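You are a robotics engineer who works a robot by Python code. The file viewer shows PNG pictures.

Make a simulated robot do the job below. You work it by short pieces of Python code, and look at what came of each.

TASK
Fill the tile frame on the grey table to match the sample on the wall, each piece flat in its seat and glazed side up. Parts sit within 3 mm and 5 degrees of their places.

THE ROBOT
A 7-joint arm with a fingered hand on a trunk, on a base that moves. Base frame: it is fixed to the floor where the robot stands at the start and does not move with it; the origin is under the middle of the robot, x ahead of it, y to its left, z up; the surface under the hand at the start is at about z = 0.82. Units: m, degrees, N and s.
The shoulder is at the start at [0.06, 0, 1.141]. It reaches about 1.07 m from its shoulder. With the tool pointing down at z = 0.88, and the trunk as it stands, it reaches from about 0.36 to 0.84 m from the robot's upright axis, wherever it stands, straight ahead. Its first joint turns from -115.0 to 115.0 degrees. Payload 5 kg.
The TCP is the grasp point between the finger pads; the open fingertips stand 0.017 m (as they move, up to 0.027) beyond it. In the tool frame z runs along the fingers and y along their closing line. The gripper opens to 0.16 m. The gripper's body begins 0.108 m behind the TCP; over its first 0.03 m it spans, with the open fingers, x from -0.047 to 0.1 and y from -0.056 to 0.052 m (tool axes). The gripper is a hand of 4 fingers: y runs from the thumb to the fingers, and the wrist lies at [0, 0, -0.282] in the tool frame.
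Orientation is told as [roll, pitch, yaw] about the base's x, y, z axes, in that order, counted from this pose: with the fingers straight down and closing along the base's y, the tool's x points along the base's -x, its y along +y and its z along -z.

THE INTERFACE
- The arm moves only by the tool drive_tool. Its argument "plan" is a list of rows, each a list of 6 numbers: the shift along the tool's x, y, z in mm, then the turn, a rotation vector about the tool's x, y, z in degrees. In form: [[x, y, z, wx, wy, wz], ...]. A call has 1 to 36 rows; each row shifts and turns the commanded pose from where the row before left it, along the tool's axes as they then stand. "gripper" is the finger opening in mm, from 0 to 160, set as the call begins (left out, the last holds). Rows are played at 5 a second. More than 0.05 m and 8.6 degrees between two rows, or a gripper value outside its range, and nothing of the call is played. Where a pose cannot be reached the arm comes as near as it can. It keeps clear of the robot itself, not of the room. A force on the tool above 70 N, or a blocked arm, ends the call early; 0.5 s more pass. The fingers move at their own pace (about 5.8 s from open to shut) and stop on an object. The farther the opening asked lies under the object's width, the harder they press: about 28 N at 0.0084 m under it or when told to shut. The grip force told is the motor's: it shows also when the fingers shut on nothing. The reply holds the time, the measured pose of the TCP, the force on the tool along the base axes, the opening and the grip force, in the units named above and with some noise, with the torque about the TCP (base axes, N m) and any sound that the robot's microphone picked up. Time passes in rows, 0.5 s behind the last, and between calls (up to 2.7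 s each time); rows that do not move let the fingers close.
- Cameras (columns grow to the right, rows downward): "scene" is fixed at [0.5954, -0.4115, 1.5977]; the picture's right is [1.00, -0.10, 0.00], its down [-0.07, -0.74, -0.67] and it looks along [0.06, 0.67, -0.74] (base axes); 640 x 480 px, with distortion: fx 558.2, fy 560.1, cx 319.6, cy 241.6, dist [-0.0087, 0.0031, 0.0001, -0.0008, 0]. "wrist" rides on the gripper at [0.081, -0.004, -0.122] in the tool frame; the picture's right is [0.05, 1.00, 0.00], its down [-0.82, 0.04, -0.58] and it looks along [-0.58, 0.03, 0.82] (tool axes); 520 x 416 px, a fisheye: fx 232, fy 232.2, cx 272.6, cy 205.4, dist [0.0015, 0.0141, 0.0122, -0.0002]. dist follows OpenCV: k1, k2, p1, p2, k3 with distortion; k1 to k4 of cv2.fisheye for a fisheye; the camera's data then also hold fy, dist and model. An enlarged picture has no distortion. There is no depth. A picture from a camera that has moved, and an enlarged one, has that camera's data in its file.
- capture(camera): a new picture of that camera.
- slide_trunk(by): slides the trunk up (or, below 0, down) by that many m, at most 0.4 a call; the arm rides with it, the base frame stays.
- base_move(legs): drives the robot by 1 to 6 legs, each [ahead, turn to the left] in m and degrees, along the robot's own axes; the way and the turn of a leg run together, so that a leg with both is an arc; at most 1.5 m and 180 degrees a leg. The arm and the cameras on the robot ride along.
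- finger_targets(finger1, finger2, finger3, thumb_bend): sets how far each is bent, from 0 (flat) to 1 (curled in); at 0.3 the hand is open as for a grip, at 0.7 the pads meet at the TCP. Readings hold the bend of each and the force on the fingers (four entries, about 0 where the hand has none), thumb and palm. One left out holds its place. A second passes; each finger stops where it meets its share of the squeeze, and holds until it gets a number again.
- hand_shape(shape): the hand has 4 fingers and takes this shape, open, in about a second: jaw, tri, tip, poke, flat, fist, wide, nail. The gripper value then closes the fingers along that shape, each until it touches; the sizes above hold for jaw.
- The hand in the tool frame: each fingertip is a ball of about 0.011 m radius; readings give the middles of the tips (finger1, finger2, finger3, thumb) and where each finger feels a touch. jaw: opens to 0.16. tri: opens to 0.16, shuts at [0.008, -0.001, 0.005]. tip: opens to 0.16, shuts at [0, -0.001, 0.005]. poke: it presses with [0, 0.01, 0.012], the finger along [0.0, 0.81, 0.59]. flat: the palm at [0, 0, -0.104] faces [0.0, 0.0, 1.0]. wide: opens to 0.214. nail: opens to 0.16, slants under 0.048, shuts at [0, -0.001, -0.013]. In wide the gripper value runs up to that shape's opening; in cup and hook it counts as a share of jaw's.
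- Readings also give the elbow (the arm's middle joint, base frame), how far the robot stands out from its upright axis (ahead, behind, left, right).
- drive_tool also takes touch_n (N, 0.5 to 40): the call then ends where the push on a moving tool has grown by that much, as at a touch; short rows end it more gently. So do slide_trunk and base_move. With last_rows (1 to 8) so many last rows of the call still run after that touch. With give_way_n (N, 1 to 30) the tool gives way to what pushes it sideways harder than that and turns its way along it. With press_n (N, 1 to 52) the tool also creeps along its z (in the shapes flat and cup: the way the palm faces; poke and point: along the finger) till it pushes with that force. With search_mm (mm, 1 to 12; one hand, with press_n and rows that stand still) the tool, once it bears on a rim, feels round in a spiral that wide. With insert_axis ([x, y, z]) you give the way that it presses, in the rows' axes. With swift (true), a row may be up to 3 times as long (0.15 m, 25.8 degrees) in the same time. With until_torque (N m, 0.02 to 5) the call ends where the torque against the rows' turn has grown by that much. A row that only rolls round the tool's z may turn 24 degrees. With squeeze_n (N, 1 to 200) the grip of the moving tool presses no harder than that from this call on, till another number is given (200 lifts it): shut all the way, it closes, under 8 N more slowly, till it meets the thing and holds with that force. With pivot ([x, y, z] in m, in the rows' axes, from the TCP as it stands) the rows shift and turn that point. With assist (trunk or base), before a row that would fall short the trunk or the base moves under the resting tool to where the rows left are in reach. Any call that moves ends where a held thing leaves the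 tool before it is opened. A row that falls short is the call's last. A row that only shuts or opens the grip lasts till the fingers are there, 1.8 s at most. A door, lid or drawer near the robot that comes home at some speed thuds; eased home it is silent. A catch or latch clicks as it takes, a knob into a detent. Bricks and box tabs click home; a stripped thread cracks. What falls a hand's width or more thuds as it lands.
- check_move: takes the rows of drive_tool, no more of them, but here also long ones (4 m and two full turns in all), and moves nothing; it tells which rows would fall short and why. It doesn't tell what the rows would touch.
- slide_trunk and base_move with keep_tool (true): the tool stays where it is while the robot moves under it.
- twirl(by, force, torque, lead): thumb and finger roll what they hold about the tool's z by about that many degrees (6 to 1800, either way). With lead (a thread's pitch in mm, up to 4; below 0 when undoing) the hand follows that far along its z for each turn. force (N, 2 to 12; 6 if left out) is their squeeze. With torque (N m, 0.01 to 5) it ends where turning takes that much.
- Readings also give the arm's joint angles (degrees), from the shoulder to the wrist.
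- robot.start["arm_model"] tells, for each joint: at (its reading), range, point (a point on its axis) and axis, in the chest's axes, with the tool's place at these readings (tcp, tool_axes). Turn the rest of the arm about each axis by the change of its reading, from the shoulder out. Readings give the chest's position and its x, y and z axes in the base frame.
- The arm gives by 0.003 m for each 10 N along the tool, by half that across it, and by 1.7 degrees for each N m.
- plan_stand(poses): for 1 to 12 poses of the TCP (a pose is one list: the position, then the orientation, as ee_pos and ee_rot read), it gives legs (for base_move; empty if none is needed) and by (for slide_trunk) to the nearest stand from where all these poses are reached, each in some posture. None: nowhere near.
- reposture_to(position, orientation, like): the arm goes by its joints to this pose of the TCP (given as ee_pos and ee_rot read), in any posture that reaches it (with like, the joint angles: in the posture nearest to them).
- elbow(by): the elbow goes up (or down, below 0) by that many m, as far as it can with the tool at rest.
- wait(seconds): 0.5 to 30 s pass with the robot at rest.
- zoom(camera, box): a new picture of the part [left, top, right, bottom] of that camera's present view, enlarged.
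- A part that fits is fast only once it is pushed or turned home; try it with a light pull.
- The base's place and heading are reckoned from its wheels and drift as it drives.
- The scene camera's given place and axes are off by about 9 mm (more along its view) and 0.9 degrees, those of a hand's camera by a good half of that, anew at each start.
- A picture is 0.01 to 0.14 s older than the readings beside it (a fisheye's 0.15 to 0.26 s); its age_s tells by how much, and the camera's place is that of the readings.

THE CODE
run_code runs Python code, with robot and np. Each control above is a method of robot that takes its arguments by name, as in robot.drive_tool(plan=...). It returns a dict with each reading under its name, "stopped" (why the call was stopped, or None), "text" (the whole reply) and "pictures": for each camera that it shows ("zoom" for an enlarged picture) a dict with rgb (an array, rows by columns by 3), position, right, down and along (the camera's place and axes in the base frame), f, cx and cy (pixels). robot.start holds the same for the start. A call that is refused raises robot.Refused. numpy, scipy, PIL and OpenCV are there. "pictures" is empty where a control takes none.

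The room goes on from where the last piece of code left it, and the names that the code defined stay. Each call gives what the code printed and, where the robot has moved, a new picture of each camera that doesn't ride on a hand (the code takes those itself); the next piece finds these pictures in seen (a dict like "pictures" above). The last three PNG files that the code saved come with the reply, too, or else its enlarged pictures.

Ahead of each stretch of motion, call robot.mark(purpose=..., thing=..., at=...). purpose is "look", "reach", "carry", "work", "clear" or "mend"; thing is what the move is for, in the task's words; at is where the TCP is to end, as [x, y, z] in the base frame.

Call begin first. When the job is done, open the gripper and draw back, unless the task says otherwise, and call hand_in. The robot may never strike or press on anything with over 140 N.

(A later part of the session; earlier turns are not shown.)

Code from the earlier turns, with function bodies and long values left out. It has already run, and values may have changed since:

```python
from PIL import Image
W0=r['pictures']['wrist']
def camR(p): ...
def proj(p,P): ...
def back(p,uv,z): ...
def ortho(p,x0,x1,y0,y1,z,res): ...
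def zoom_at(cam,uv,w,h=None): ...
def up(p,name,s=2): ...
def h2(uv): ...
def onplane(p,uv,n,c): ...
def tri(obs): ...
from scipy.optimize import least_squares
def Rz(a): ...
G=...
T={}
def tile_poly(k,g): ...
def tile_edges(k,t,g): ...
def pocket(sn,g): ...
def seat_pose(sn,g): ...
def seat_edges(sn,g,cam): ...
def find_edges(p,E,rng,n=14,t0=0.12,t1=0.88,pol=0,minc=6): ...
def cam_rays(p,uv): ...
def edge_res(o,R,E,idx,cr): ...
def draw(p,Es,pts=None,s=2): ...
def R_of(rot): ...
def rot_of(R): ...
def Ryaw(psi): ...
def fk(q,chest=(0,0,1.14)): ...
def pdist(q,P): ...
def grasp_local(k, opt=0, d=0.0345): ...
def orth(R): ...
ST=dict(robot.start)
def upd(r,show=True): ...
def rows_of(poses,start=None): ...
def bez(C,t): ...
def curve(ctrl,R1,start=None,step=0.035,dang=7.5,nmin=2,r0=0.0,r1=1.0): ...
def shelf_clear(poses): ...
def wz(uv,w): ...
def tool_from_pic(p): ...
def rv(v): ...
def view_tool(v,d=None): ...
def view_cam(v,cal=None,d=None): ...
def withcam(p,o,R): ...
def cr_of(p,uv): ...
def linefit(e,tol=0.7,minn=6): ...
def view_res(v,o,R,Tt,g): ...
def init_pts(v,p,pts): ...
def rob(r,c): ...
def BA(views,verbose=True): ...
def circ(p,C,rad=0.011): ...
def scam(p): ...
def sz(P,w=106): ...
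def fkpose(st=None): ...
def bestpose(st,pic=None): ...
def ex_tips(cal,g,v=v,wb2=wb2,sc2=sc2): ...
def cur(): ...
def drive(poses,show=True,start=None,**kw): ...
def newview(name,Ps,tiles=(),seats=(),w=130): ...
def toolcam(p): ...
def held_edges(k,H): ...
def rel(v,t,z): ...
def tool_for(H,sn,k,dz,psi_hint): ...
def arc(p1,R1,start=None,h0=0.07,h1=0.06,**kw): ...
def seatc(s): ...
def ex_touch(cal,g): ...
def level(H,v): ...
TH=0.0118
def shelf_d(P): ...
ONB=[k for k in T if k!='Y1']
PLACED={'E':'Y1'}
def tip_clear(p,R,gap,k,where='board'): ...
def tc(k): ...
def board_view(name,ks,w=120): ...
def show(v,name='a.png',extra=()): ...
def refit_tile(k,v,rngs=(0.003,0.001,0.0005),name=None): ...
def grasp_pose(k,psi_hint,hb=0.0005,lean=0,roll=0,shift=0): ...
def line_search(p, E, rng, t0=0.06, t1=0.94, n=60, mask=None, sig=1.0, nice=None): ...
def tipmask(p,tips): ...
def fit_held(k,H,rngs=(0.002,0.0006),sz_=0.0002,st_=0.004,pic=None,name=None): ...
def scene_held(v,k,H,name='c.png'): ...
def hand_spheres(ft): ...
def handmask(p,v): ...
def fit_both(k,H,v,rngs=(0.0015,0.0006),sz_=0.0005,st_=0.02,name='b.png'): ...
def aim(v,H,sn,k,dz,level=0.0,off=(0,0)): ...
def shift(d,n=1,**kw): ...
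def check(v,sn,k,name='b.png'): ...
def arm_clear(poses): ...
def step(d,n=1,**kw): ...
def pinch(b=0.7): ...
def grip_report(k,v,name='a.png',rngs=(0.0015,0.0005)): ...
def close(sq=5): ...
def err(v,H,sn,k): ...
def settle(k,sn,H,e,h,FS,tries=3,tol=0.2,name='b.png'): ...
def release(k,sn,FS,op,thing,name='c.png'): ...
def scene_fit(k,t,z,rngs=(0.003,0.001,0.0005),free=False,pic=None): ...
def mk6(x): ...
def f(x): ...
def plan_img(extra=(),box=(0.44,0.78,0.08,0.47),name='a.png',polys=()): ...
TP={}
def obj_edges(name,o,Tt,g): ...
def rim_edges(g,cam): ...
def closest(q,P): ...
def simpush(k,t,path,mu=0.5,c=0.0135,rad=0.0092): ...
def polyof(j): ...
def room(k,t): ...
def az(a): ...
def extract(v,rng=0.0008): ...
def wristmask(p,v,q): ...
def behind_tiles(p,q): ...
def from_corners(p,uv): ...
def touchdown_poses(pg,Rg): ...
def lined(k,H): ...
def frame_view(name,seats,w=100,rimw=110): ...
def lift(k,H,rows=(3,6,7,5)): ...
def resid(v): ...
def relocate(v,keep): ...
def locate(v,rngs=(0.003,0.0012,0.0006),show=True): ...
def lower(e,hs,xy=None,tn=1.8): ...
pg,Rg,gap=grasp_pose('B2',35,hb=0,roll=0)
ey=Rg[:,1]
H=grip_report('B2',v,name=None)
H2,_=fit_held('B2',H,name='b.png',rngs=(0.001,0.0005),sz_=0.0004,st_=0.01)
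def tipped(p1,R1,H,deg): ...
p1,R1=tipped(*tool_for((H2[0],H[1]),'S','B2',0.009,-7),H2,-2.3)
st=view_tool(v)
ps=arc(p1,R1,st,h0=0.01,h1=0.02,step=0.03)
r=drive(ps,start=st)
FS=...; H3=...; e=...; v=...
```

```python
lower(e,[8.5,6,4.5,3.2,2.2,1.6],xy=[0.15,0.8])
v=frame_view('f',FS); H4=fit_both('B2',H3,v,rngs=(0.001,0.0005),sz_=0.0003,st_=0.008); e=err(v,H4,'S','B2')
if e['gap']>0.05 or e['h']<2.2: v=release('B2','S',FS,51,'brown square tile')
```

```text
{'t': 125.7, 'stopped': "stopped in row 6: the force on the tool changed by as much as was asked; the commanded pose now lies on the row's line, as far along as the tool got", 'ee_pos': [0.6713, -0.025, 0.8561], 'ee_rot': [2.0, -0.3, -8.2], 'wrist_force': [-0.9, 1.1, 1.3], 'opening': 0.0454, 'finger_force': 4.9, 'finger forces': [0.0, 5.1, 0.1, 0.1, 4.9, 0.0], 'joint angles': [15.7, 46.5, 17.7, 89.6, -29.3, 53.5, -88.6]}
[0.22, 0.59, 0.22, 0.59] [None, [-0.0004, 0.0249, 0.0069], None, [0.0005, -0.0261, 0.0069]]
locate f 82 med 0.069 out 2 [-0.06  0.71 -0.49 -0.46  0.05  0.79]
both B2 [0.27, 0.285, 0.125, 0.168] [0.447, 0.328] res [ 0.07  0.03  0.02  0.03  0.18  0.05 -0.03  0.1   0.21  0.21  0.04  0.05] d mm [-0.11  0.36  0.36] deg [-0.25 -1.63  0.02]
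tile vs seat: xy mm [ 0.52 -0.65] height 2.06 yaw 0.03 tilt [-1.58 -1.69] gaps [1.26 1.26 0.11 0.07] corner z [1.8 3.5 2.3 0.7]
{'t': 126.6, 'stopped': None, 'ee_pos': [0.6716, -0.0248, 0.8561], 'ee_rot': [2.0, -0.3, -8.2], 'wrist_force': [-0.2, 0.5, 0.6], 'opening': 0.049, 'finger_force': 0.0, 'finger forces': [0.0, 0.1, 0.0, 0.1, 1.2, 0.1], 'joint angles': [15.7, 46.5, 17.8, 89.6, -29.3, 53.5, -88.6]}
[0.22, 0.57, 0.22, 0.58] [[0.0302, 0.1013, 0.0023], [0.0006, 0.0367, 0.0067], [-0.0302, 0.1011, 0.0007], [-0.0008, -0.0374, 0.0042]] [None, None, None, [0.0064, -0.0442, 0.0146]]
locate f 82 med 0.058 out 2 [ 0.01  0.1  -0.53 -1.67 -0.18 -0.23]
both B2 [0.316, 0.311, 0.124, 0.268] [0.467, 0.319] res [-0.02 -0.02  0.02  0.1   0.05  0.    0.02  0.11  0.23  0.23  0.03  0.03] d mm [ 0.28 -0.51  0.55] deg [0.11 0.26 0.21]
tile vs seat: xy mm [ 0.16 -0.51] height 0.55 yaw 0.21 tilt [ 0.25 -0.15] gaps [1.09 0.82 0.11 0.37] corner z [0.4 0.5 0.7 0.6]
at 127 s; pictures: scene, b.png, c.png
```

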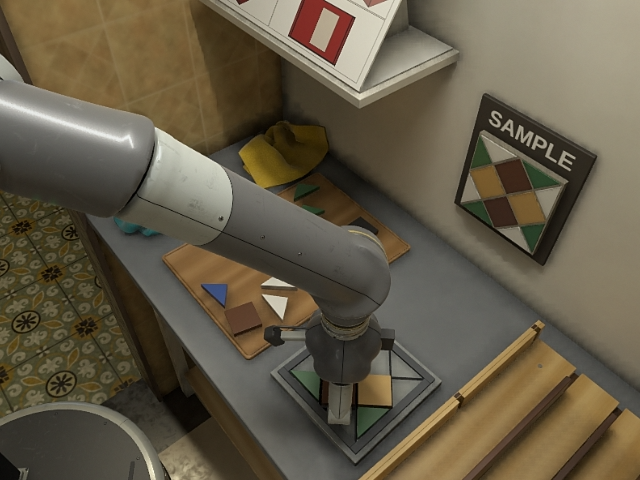

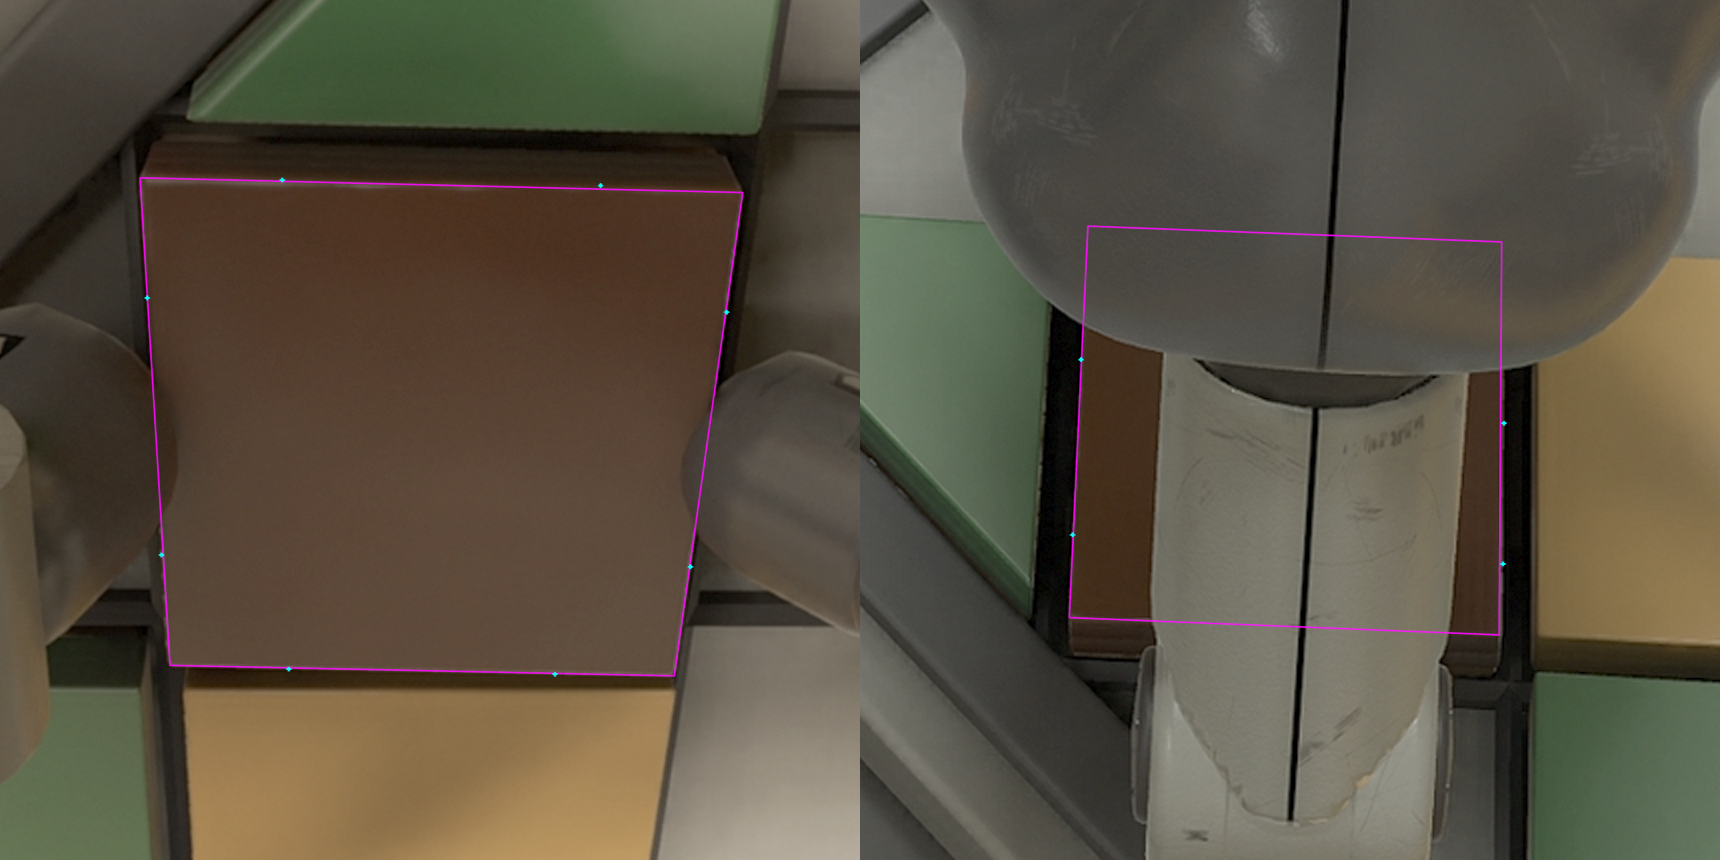

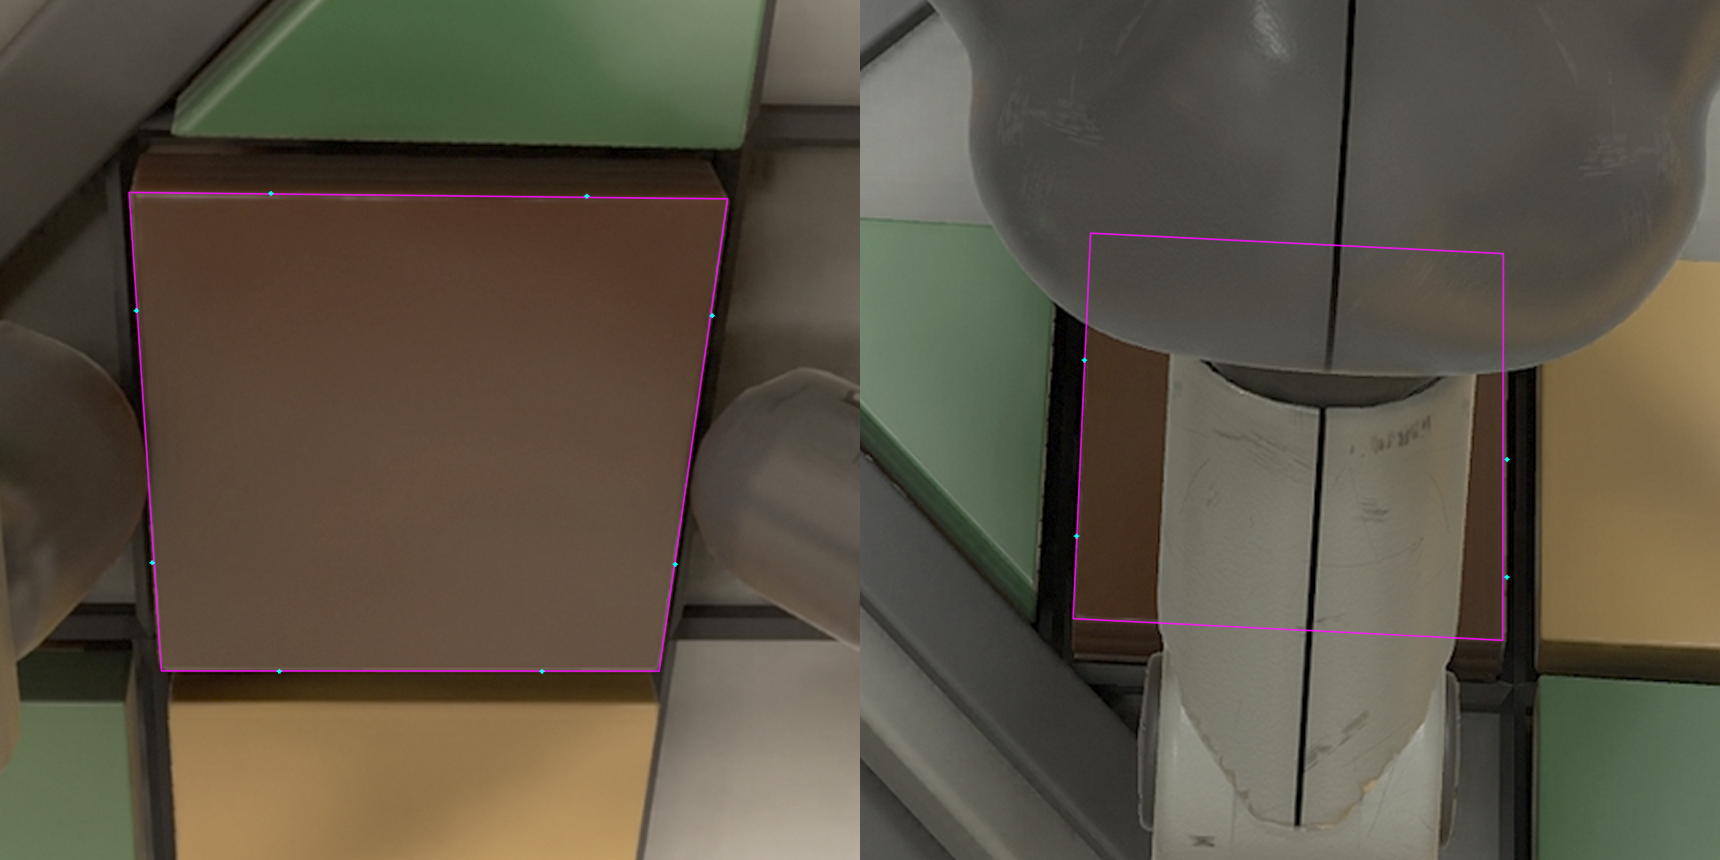

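```python
PLACED['S']='B2'; vlast=v
pg,Rg,gap=grasp_pose('B1',20,hb=0,roll=-0.3); print(pg,rot_of(Rg),tip_clear(pg,Rg,0.054,'B1'))
robot.mark(purpose='reach',thing='brown square tile',at=pg.tolist())
st=view_tool(vlast); ps=[(st[0]+[0,0,0.003],st[1])]; ps+=arc(pg+[0,0,0.018],Rg,ps[0],h0=0.04,h1=0.018); print([float(round(p[2],3)) for p,_ in ps])
r=drive(ps,start=st); print(r['fingertips'])
def refresh():
    for sn,k in PLACED.items():
        t=scene_fit(k,TP.get(sn,seat_pose(sn,G)[0]),G['fz']+TH,rngs=(0.0015,0.0005)); print('   ',sn,'vs seat',np.round((t-seat_pose(sn,G)[0])*[1000,1000,57.3],2)); TP[sn]=t
v=board_view('b',['B1','W4','BL']); show(v); print((view_tool(v)[0]-pg)@Rg*1000)
r=drive([(pg+[0,0,0.015],Rg)]+touchdown_poses(pg,Rg),start=view_tool(v),touch_n=2,gripper=54.5); print(r['fingertips'],r.get('touch'))
v=board_view('b',['B1','W4','BL']); H=grip_report('B1',v,name='b.png'); refresh()
```

```text
[0.5248 0.1208 0.8438] [ 0.3     0.     20.4727] {'f2': (7.0, 'BL'), 'th': (45.5, 'W4'), 'f1': (21.1, 'BL'), 'f3': (44.4, 'BL'), 'f1s': (-1.8, 'BL'), 'f3s': (27.2, 'BL')}
[0.859, 0.873, 0.886, 0.889, 0.889, 0.886, 0.883, 0.879, 0.873, 0.862]
{'t': 129.1, 'stopped': None, 'ee_pos': [0.5243, 0.1188, 0.8619], 'ee_rot': [0.5, 0.2, 20.2], 'wrist_force': [-0.1, 0.0, 0.1], 'opening': 0.0507, 'finger_force': 0.1, 'finger forces': [0.0, 0.0, 0.0, 0.0, 0.0, 0.0], 'joint angles': [6.8, 33.6, 24.8, 115.8, -33.3, 41.2, -87.7]}
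[[0.0295, 0.1239, -0.0156], [0.0006, 0.0367, 0.0067], [-0.03, 0.1242, -0.0148], [-0.0008, -0.039, 0.004]]
locate b 20 med 0.059 out 1 [0.16 0.48 0.14 0.42 0.58 1.48]
[  0.0336  -1.0575 -18.492 ]
{'t': 131.3, 'stopped': "stopped in row 9: the force on the tool changed by as much as was asked; the commanded pose now lies on the row's line, as far along as the tool got", 'ee_pos': [0.524, 0.1226, 0.8435], 'ee_rot': [0.4, -0.3, 20.7], 'wrist_force': [-0.9, -0.3, 0.2], 'opening': 0.0543, 'finger_force': 0.0, 'finger forces': [0.1, 0.4, 0.0, 0.0, 0.1, 0.0], 'joint angles': [5.5, 35.4, 23.5, 116.2, -34.3, 38.2, -85.6]}
[[0.0295, 0.1239, -0.0156], [0.0, 0.0375, 0.0062], [-0.03, 0.1242, -0.0148], [-0.0001, -0.04, 0.0046]] [None, [0.0063, 0.0369, 0.0191], None, None]
locate b 20 med 0.049 out 0 [0.47 0.05 0.3  0.6  0.67 0.31]
held B1 step [0.069, 0.108, 0.231, 0.088] res [-0.02 -0.03  0.16  0.18 -0.05 -0.    0.19  0.14] d mm [-0.38 -0.2   0.65] deg [0.12 0.24 0.3 ]
tips in tile axes mm [[0.3, 37.8, 0.8], [0.2, -39.7, 2.1]]
Y1 [ 0.7239 -0.0303] 82.6 [-0.01  0.    0.05  0.02 -0.02  0.01  0.04  0.03]
    E vs seat [ 0.6  -0.05 -0.08]
G1 [ 0.6294 -0.0067] 37.0 [-0.07 -0.07 -0.07 -0.13 -0.07 -0.05]
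    Sw vs seat [ 0.35  0.41 -0.7 ]
W1 [0.7238 0.066 ] 217.7 [0.04 0.02 0.05 0.03 0.   0.05]
    Nw vs seat [-0.83 -0.7  -0.03]
G4 [ 0.7071 -0.0712] 127.2 [-0.08 -0.11 -0.18 -0.15 -0.11 -0.11]
    Es vs seat [ 0.17 -0.01 -0.48]
B2 [ 0.6706 -0.0238] -7.3 [-0.02 -0.01 -0.05 -0.05 -0.01 -0.02 -0.05 -0.05]
    S vs seat [ 0.56 -0.41  0.01]
at 131 s; pictures: scene, a.png, b.png
```

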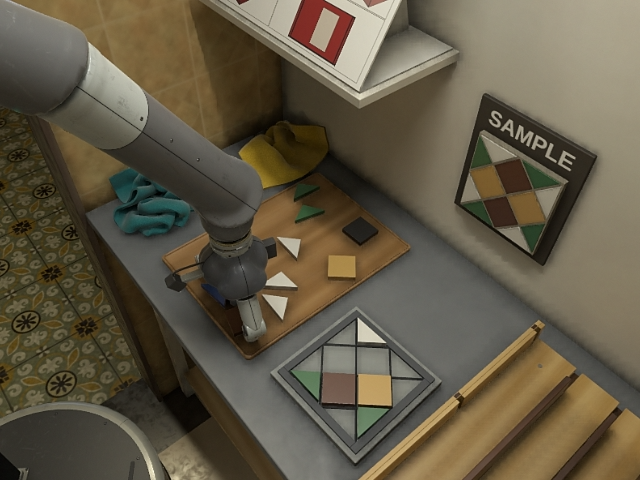

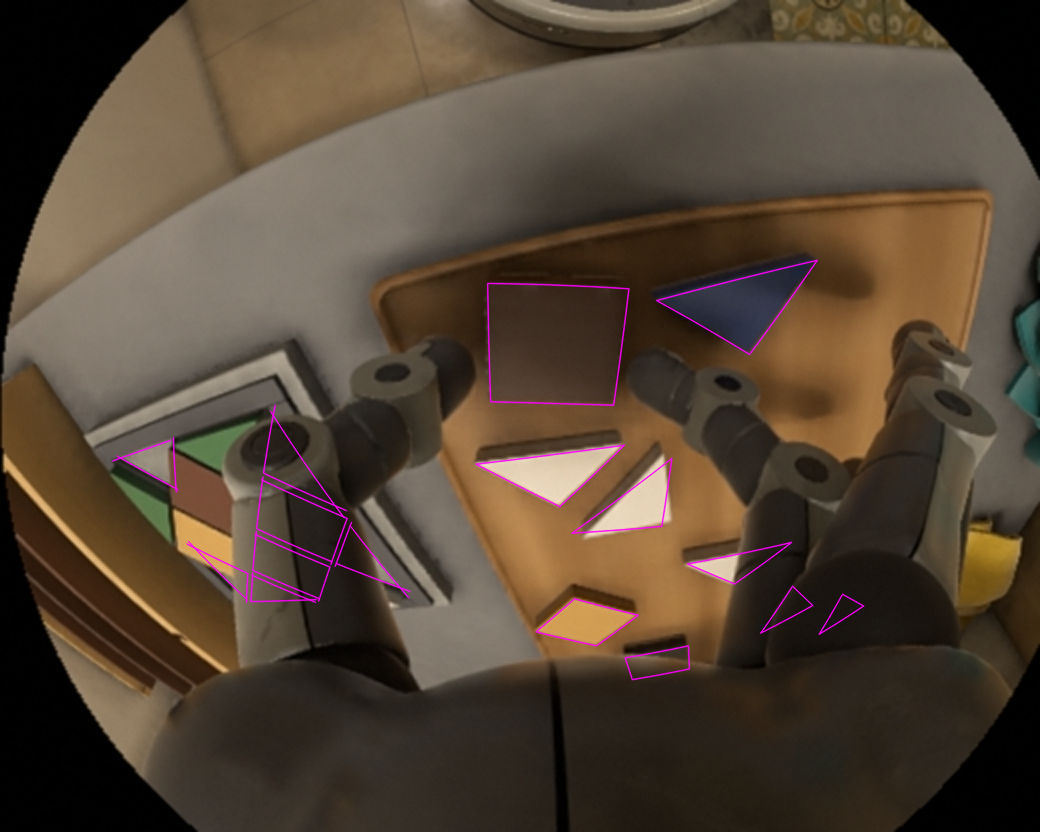

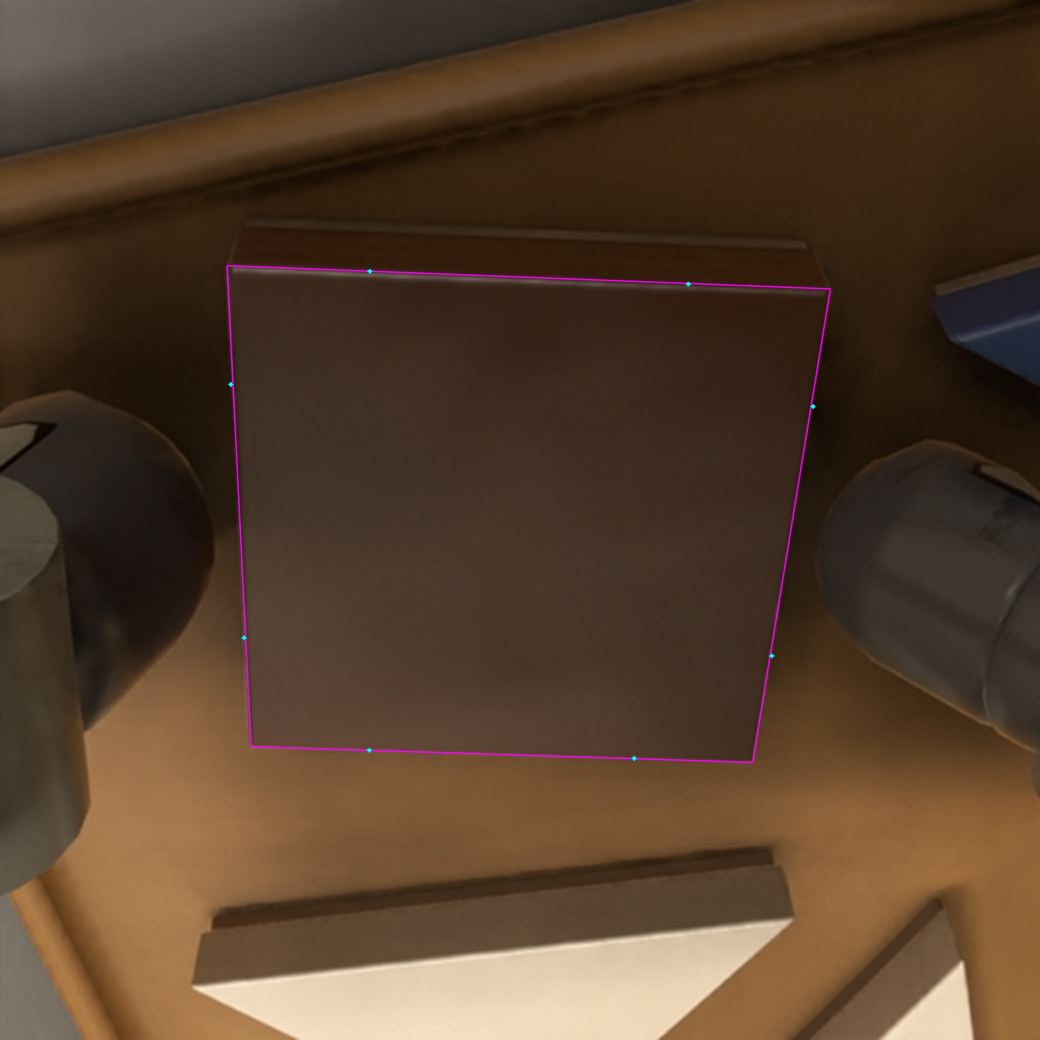

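```python
def fit_held(k,H,rngs=(0.002,0.0006),sz_=0.0002,st_=0.004,pic=None,name=None):
    if pic is None: pic={**wz(proj(toolcam(W0),H[0])[0],130),'tips':ST['fingertips']}
    p=toolcam(pic); x=np.zeros(7); mk=lambda x:(H[0]+H[1]@x[:3],H[1]@rv(x[3:6]))
    for rng in rngs:
        e,sc=line_search(p,held_edges(k,mk(x)),rng,mask=tipmask(p,p.get('tips',ST['fingertips']))); idx=e[:,0].astype(int); cr=cr_of(p,e[:,1:])
        f=lambda x: np.r_[(edge_res(p['position'],camR(p),held_edges(k,mk(x)),idx,cr)-0.1-x[6]*1000)/0.08,x/[0.004,0.004,sz_,st_,st_,0.1,0.00015]]
        s=least_squares(f,x,x_scale=1e-3); x=s.x
    print('held',k,'step',sc,'res',np.round(s.fun[:-7]*0.08,2),'d mm',np.round(x[:3]*1000,2),'deg',np.round(np.degrees(x[3:6]),2),'bias',round(0.1+x[6]*1000,2))
    if name: Image.fromarray(draw(p,[held_edges(k,mk(x))],e)).save(name)
    return mk(x),p
def fit_both(k,H,v,rngs=(0.0015,0.0006),sz_=0.0005,st_=0.02,name='b.png'):
    tp,tR=view_tool(v); pw=toolcam({**wz(proj(toolcam(W0),H[0])[0],130)}); psn=scam(sz(tp+tR@H[0],100)); x=np.zeros(8)
    mk=lambda x:(H[0]+H[1]@x[:3],H[1]@rv(x[3:6])); wd=lambda Hh:(tp+tR@Hh[0],tR@Hh[1])
    for rng in rngs:
        e,sc=line_search(pw,held_edges(k,mk(x)),rng,mask=tipmask(pw,ST['fingertips'])); e2,sc2=line_search(psn,held_edges(k,wd(mk(x))),min(rng,0.001),mask=handmask(psn,v),sig=0.8)
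        def f(x):
            o=[edge_res(pw['position'],camR(pw),held_edges(k,mk(x)),e[:,0].astype(int),cr_of(pw,e[:,1:]))-0.1-x[6]*1000]
            if len(e2): o.append((edge_res(psn['position'],camR(psn),held_edges(k,wd(mk(x))),e2[:,0].astype(int),cr_of(psn,e2[:,1:]))-0.1-x[7]*1000)*0.5)
            return np.r_[rob(np.concatenate(o)/0.08,2.5),x/[0.004,0.004,sz_,st_,st_,0.1,0.00012,0.00012]]
        s=least_squares(f,x,x_scale=1e-3); x=s.x
    print('both',k,sc,sc2,'res',np.round(s.fun[:-8]*0.08,2),'d mm',np.round(x[:3]*1000,2),'deg',np.round(np.degrees(x[3:6]),2),'bias',np.round(0.1+x[6:]*1000,2))
    g=lambda im:(255*(im/255.)**0.7).astype(np.uint8)
    Image.fromarray(np.hstack([g(draw(pw,[held_edges(k,mk(x))],e))[90:950,90:950],g(draw(psn,[held_edges(k,wd(mk(x)))],e2))[50:910,210:1070]])).save(name)
    return mk(x)
close(); v=board_view('b',['W4','BL','Y2']); H=grip_report('B1',v,name=None); ONB.remove('B1')
p1,R1=tool_for(H,'N','B1',0.0,-97); robot.mark(purpose='carry',thing='brown square tile',at=p1.tolist())
H2,ok=lift('B1',H)
if ok:
    p1,R1=tool_for((H2[0],H[1]),'N','B1',0.010,-97); print(tip_clear(p1-[0,0,.009],R1,0.051,'B1'))
    p0=cur()[0]; ps=curve([p0+[0,0,0.018],p0+[0,0,0.018],p1+[0,0,0.022],p1+[0,0,0.022],p1+[0,0,0.006]],R1,step=0.03,r0=0.02,r1=0.97,dang=8.2)+[(p1,R1)]; print(arm_clear(ps))
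    r=drive(ps); print(r['bend'],r.get('touch'))
    if not r['stopped']:
        FS=['Se','W','Ws','Wn','En','Ne']; v=frame_view('f',FS); show(v); H3=fit_both('B1',H2,v,rngs=(0.001,0.0005),sz_=0.0003,st_=0.008); e=err(v,H3,'N','B1'); e2=err(v,H2,'N','B1')
```

```text
{'t': 132.4, 'stopped': None, 'ee_pos': [0.524, 0.1226, 0.8436], 'ee_rot': [0.2, -0.3, 20.7], 'wrist_force': [0.8, -0.3, 0.0], 'opening': 0.0454, 'finger_force': 4.9, 'finger forces': [0.0, 4.5, 0.1, 0.1, 5.0, 0.0], 'joint angles': [5.4, 35.4, 23.5, 116.2, -34.3, 38.2, -85.5]}
[0.08, 0.59, 0.08, 0.58] [[0.0305, 0.1169, -0.0081], [-0.0006, 0.0324, 0.0059], [-0.0297, 0.1183, -0.009], [0.0002, -0.0357, 0.0042]] [None, [0.0001, 0.0238, 0.0067], None, [0.0009, -0.0287, 0.0092]] [0.06, -0.26, 0.84]
locate b 20 med 0.06 out 0 [ 0.64 -0.27  0.16 -0.13 -1.37 -0.04]
held B1 step [0.071, 0.132, 0.234, 0.114] res [-0.08 -0.04  0.05  0.07 -0.09 -0.01  0.12 -0.01] d mm [-0.04 -0.06  0.06] deg [0.13 0.46 0.15] bias 0.14
tips in tile axes mm [[0.0, 32.7, 1.5], [0.0, -35.4, 3.0]]
{'t': 133.6, 'stopped': None, 'ee_pos': [0.5249, 0.1213, 0.8648], 'ee_rot': [0.2, -0.3, 20.6], 'wrist_force': [-0.3, 0.2, -1.0], 'opening': 0.0448, 'finger_force': 4.5, 'finger forces': [0.1, 4.9, 0.0, 0.0, 4.7, 0.0], 'joint angles': [6.8, 32.9, 25.0, 116.4, -33.4, 40.7, -87.6]}
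[0.22, 0.59, 0.23, 0.58] [None, [-0.0006, 0.0244, 0.007], None, [-0.0001, -0.0263, 0.0069]]
held B1 step [0.095, 0.09, 0.216, 0.097] res [-0.05  0.06 -0.   -0.01  0.01  0.    0.03 -0.05] d mm [ 0.01 -0.26 -0.02] deg [ 0.76 -0.17  0.11] bias 0.08
{'f2': (3.0, 'rim0'), 'th': (16.3, 'S'), 'f1': (51.6, 'rim0'), 'f3': (25.1, 'rim0'), 'f1s': (33.3, 'rim0'), 'f3s': (2.8, 'rim0')}
[156 153 149 144 138 132 126 121 116 113 111 110 111 113 117 120 125 129 133 136 137 138]
{'t': 138.3, 'stopped': None, 'ee_pos': [0.7309, 0.0244, 0.8639], 'ee_rot': [0.0, -0.7, -97.0], 'wrist_force': [0.7, 0.6, -0.3], 'opening': 0.0448, 'finger_force': 5.2, 'finger forces': [0.0, 4.9, 0.0, 0.1, 4.7, 0.0], 'joint angles': [-4.3, 52.5, -3.1, 73.6, -15.1, 63.4, -8.8]}
[0.22, 0.59, 0.23, 0.59] [None, [0.0001, 0.0242, 0.0067], None, [-0.0004, -0.0253, 0.0069]]
locate f 90 med 0.068 out 2 [ 1.04  0.71  2.59 -0.55  0.04  0.26]
both B1 [0.152, 0.092, 0.096, 0.168] [0.175, 0.151, 0.358, 0.169] res [-0.03 -0.16  0.18  0.13  0.01 -0.16 -0.03  0.09 -0.07 -0.03 -0.04 -0.09 -0.08 -0.07  0.22  0.21] d mm [ 0.42  0.01 -0.32] deg [ 0.06  0.81 -0.22] bias [ 0.13 -0.09]
tile vs seat: xy mm [1.1  1.15] height 12.05 yaw -0.01 tilt [-0.69 -0.47] gaps [ 1.96 -0.26 -0.6   1.63] corner z [11.5 12.1 12.6 12. ]
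tile vs seat: xy mm [1.1 1.4] height 12.37 yaw 0.2 tilt [-0.52  0.32] gaps [ 2.13 -0.31 -0.93  1.52] corner z [12.2 12.7 12.5 12. ]
at 138 s; pictures: scene, a.png, b.png
```

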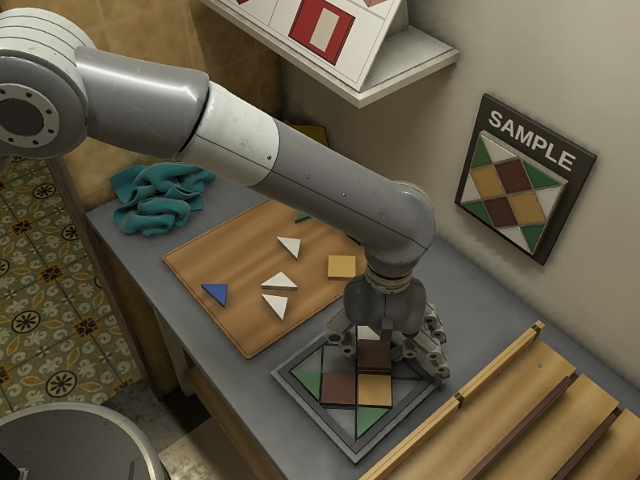

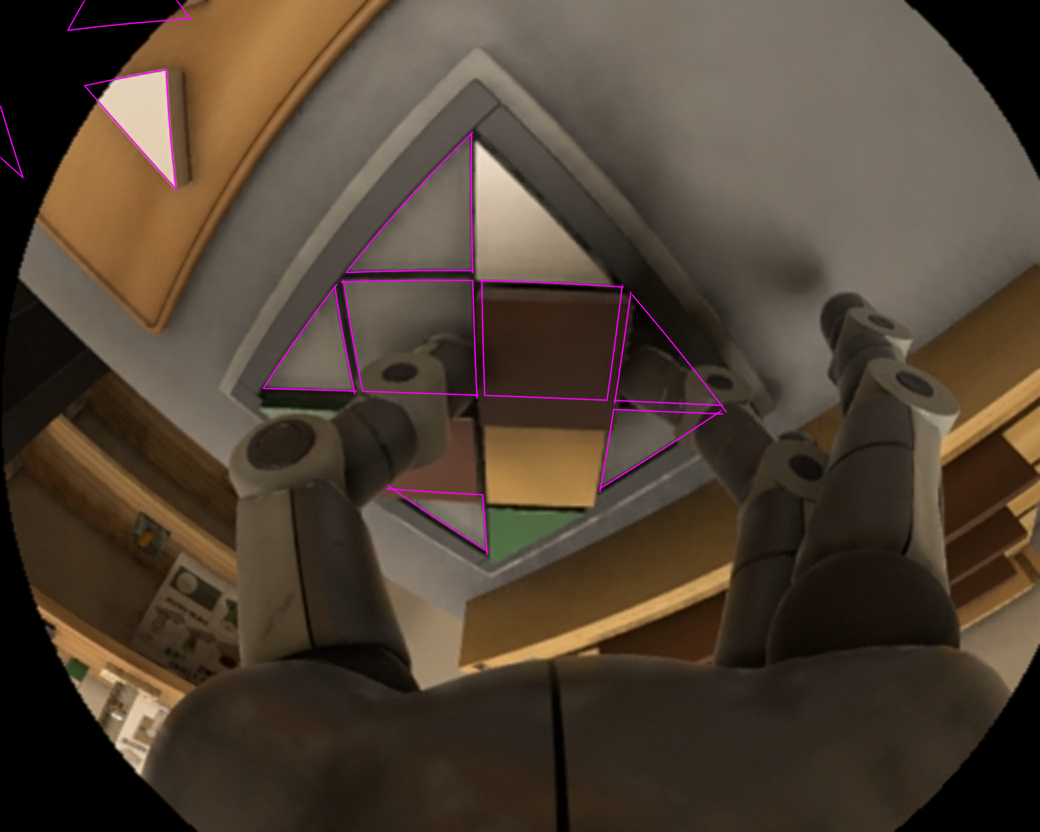

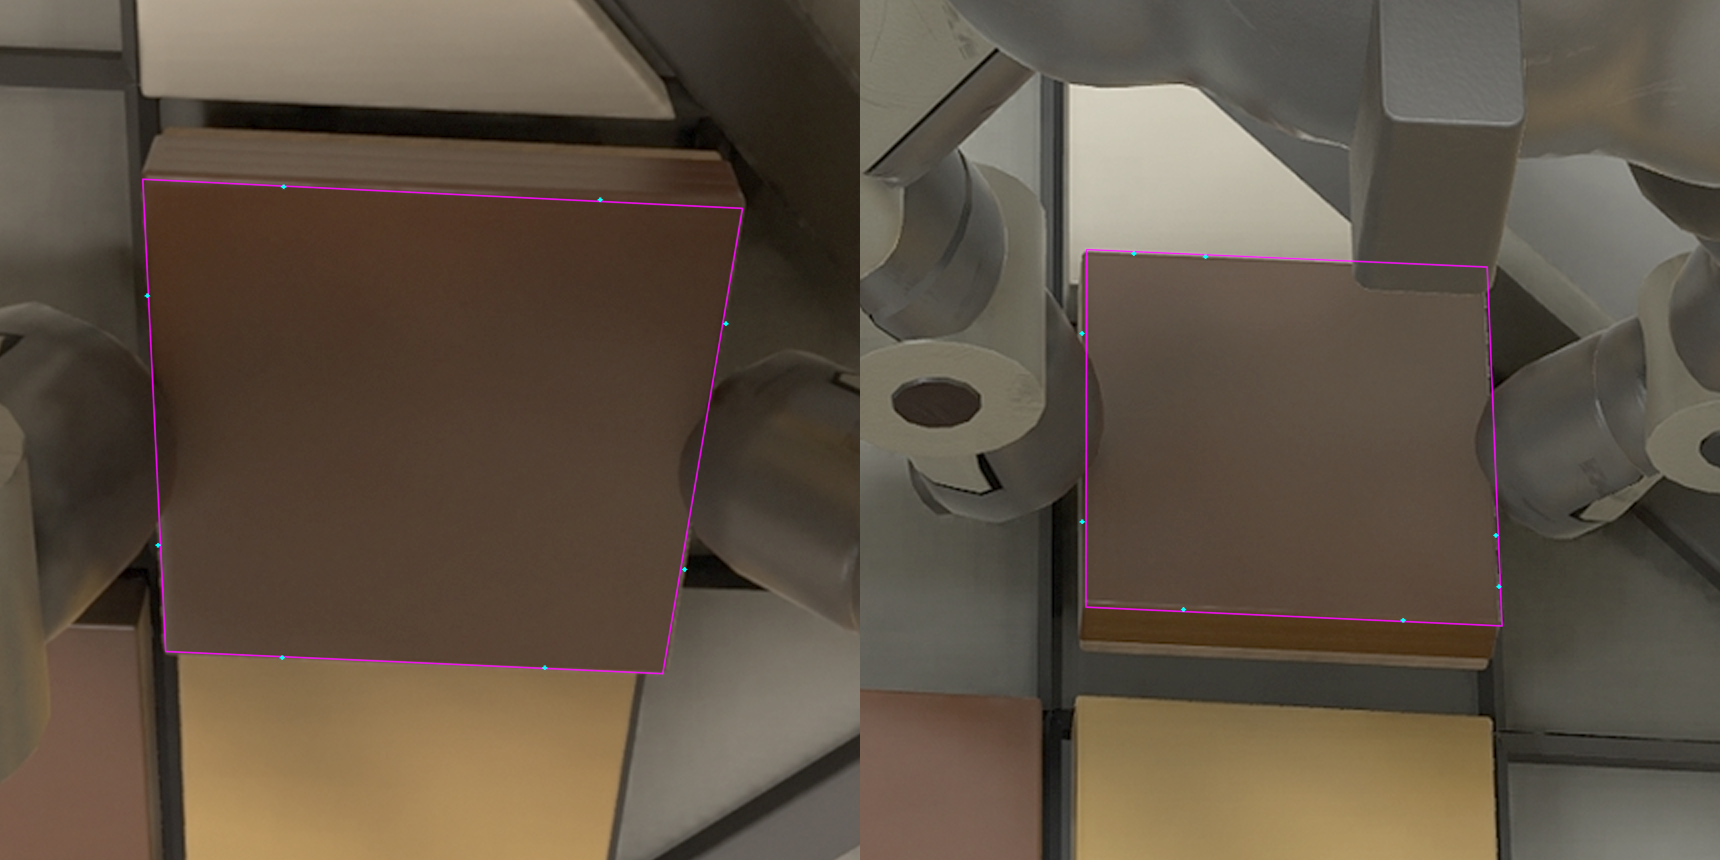

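```python
import inspect
print(cur())
print(e)
```

```text
(array([0.7304, 0.0239, 0.8639]), array([[ 0.1247,  0.9922, -0.0025],
       [ 0.9921, -0.1247, -0.0138],
       [-0.014 , -0.0008, -0.9999]]))
{'xy': array([1.101 , 1.1519]), 'h': np.float64(12.049065322596642), 'yaw': np.float64(-0.012901372813018952), 'gap': np.float64(-0.6000341419305361)}
at 138 s; pictures: none, as the robot has not moved
```

```python
print(tip_clear(cur()[0]-[0,0,0.010],cur()[1],0.0494,'B1'))
robot.mark(purpose='carry',thing='brown square tile',at=(cur()[0]+[-0.001,-0.001,-0.010]).tolist())
lower(e,[10,7,5,3.5,2.3,1.4],xy=[1.0,1.0])
v=frame_view('f',FS); H4=fit_both('B1',H3,v,rngs=(0.001,0.0005),sz_=0.0003,st_=0.008); e=err(v,H4,'N','B1')
```

```text
{'f2': (2.2, 'rim0'), 'th': (16.9, 'S'), 'f1': (51.3, 'rim0'), 'f3': (23.5, 'rim0'), 'f1s': (33.1, 'rim0'), 'f3s': (0.9, 'rim0')}
{'t': 140.3, 'stopped': "stopped in row 6: the force on the tool changed by as much as was asked; the commanded pose now lies on the row's line, as far along as the tool got", 'ee_pos': [0.7299, 0.0218, 0.8543], 'ee_rot': [0.1, -0.7, -96.9], 'wrist_force': [-0.8, -0.1, -0.2], 'opening': 0.0448, 'finger_force': 5.9, 'finger forces': [0.0, 5.3, 0.0, 0.0, 4.5, 0.0], 'joint angles': [-4.1, 53.2, -3.0, 73.8, -14.8, 62.2, -8.6]}
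[0.22, 0.59, 0.23, 0.59] [None, [0.0014, 0.0252, 0.0082], None, [-0.0002, -0.0252, 0.0072]]
locate f 92 med 0.065 out 2 [ 0.36  1.38 -0.5   0.17 -0.72  1.16]
both B1 [0.281, 0.272, 0.099, 0.248] [0.205, 0.488, 0.325, 0.243] res [-0.01 -0.02  0.02  0.07  0.04 -0.12 -0.04  0.07 -0.13 -0.03  0.03  0.03 -0.05 -0.01  0.14  0.14] d mm [-0.52  0.02  0.54] deg [-0.12 -0.18  0.24] bias [0.17 0.18]
tile vs seat: xy mm [-0.1  0.4] height 0.03 yaw 0.37 tilt [-0.68 -0.34] gaps [0.92 0.68 0.15 0.38] corner z [-0.4  0.1  0.5 -0.1]
at 140 s; pictures: scene, b.png
```

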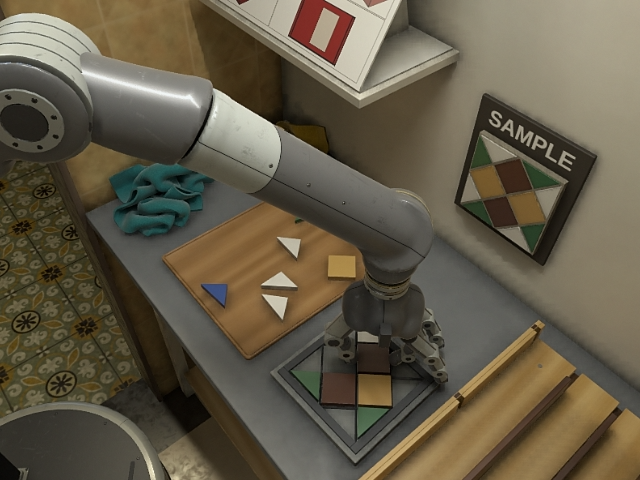

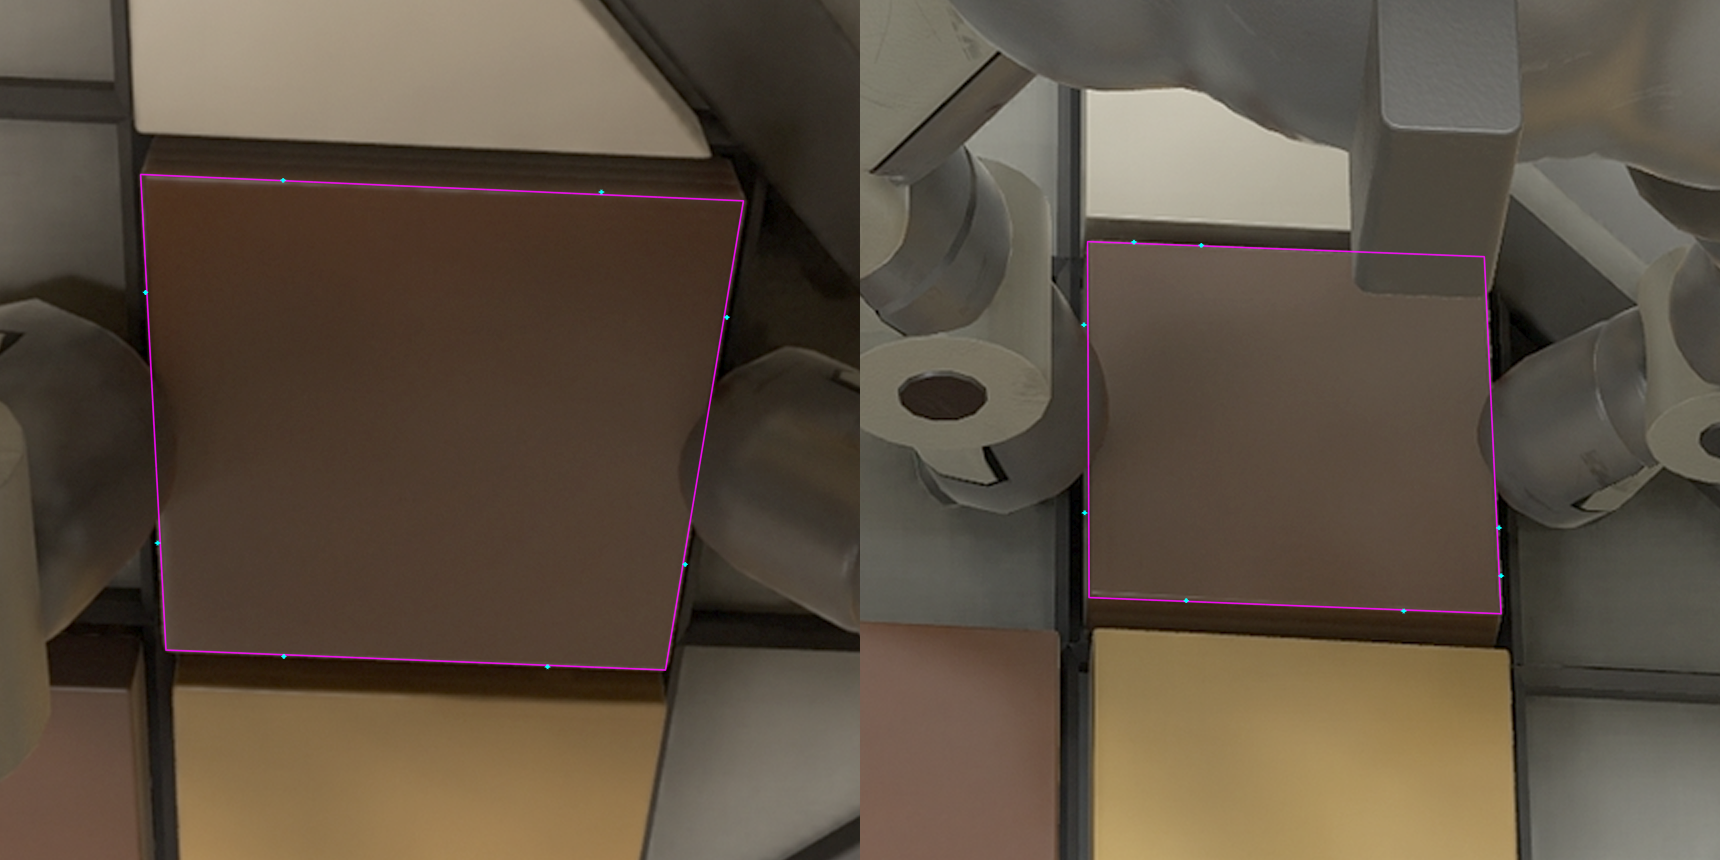

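```python
v=release('B1','N',FS,51,'brown square tile'); PLACED['N']='B1'
print(ONB)
pz=scam(sz([0.59,0.175,0.837],130)); Image.fromarray(draw(pz,[tile_edges(k,T[k],G) for k in ONB])).save('a.png'); print(pz['rgb'].shape)
```

```text
{'t': 141.4, 'stopped': None, 'ee_pos': [0.73, 0.0219, 0.8543], 'ee_rot': [0.1, -0.7, -96.9], 'wrist_force': [-0.9, 0.5, 1.2], 'opening': 0.0505, 'finger_force': 0.0, 'finger forces': [0.1, 0.5, 0.0, 0.0, 0.1, 0.1], 'joint angles': [-4.1, 53.2, -3.0, 73.9, -14.8, 62.1, -8.6]}
[0.22, 0.58, 0.23, 0.57] [[0.0293, 0.0996, 0.0024], [-0.0003, 0.0353, 0.0064], [-0.0305, 0.1003, 0.0033], [0.0005, -0.0398, 0.0031]] [None, [0.0055, 0.0346, 0.0193], None, None]
locate f 88 med 0.061 out 1 [ 0.67  1.52 -0.1   0.39 -1.43  0.1 ]
both B1 [0.266, 0.281, 0.262, 0.098] [0.219, 0.208, 0.449, 0.353] res [-0.03  0.06 -0.01 -0.04  0.01  0.1   0.04 -0.09  0.16  0.16 -0.09 -0.01  0.03  0.03 -0.05 -0.05] d mm [ 0.09 -0.38  0.04] deg [-0.29  0.32  0.38] bias [0.14 0.18]
tile vs seat: xy mm [0.03 0.44] height 0.04 yaw 0.38 tilt [-0.35 -0.25] gaps [0.97 0.55 0.08 0.5 ] corner z [ 0.  -0.2  0.   0.3]
['G2', 'G3', 'W2', 'W4', 'BL', 'Y2', 'K', 'W3']
(480, 640, 3)
at 141 s; pictures: scene, c.png, a.png
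```

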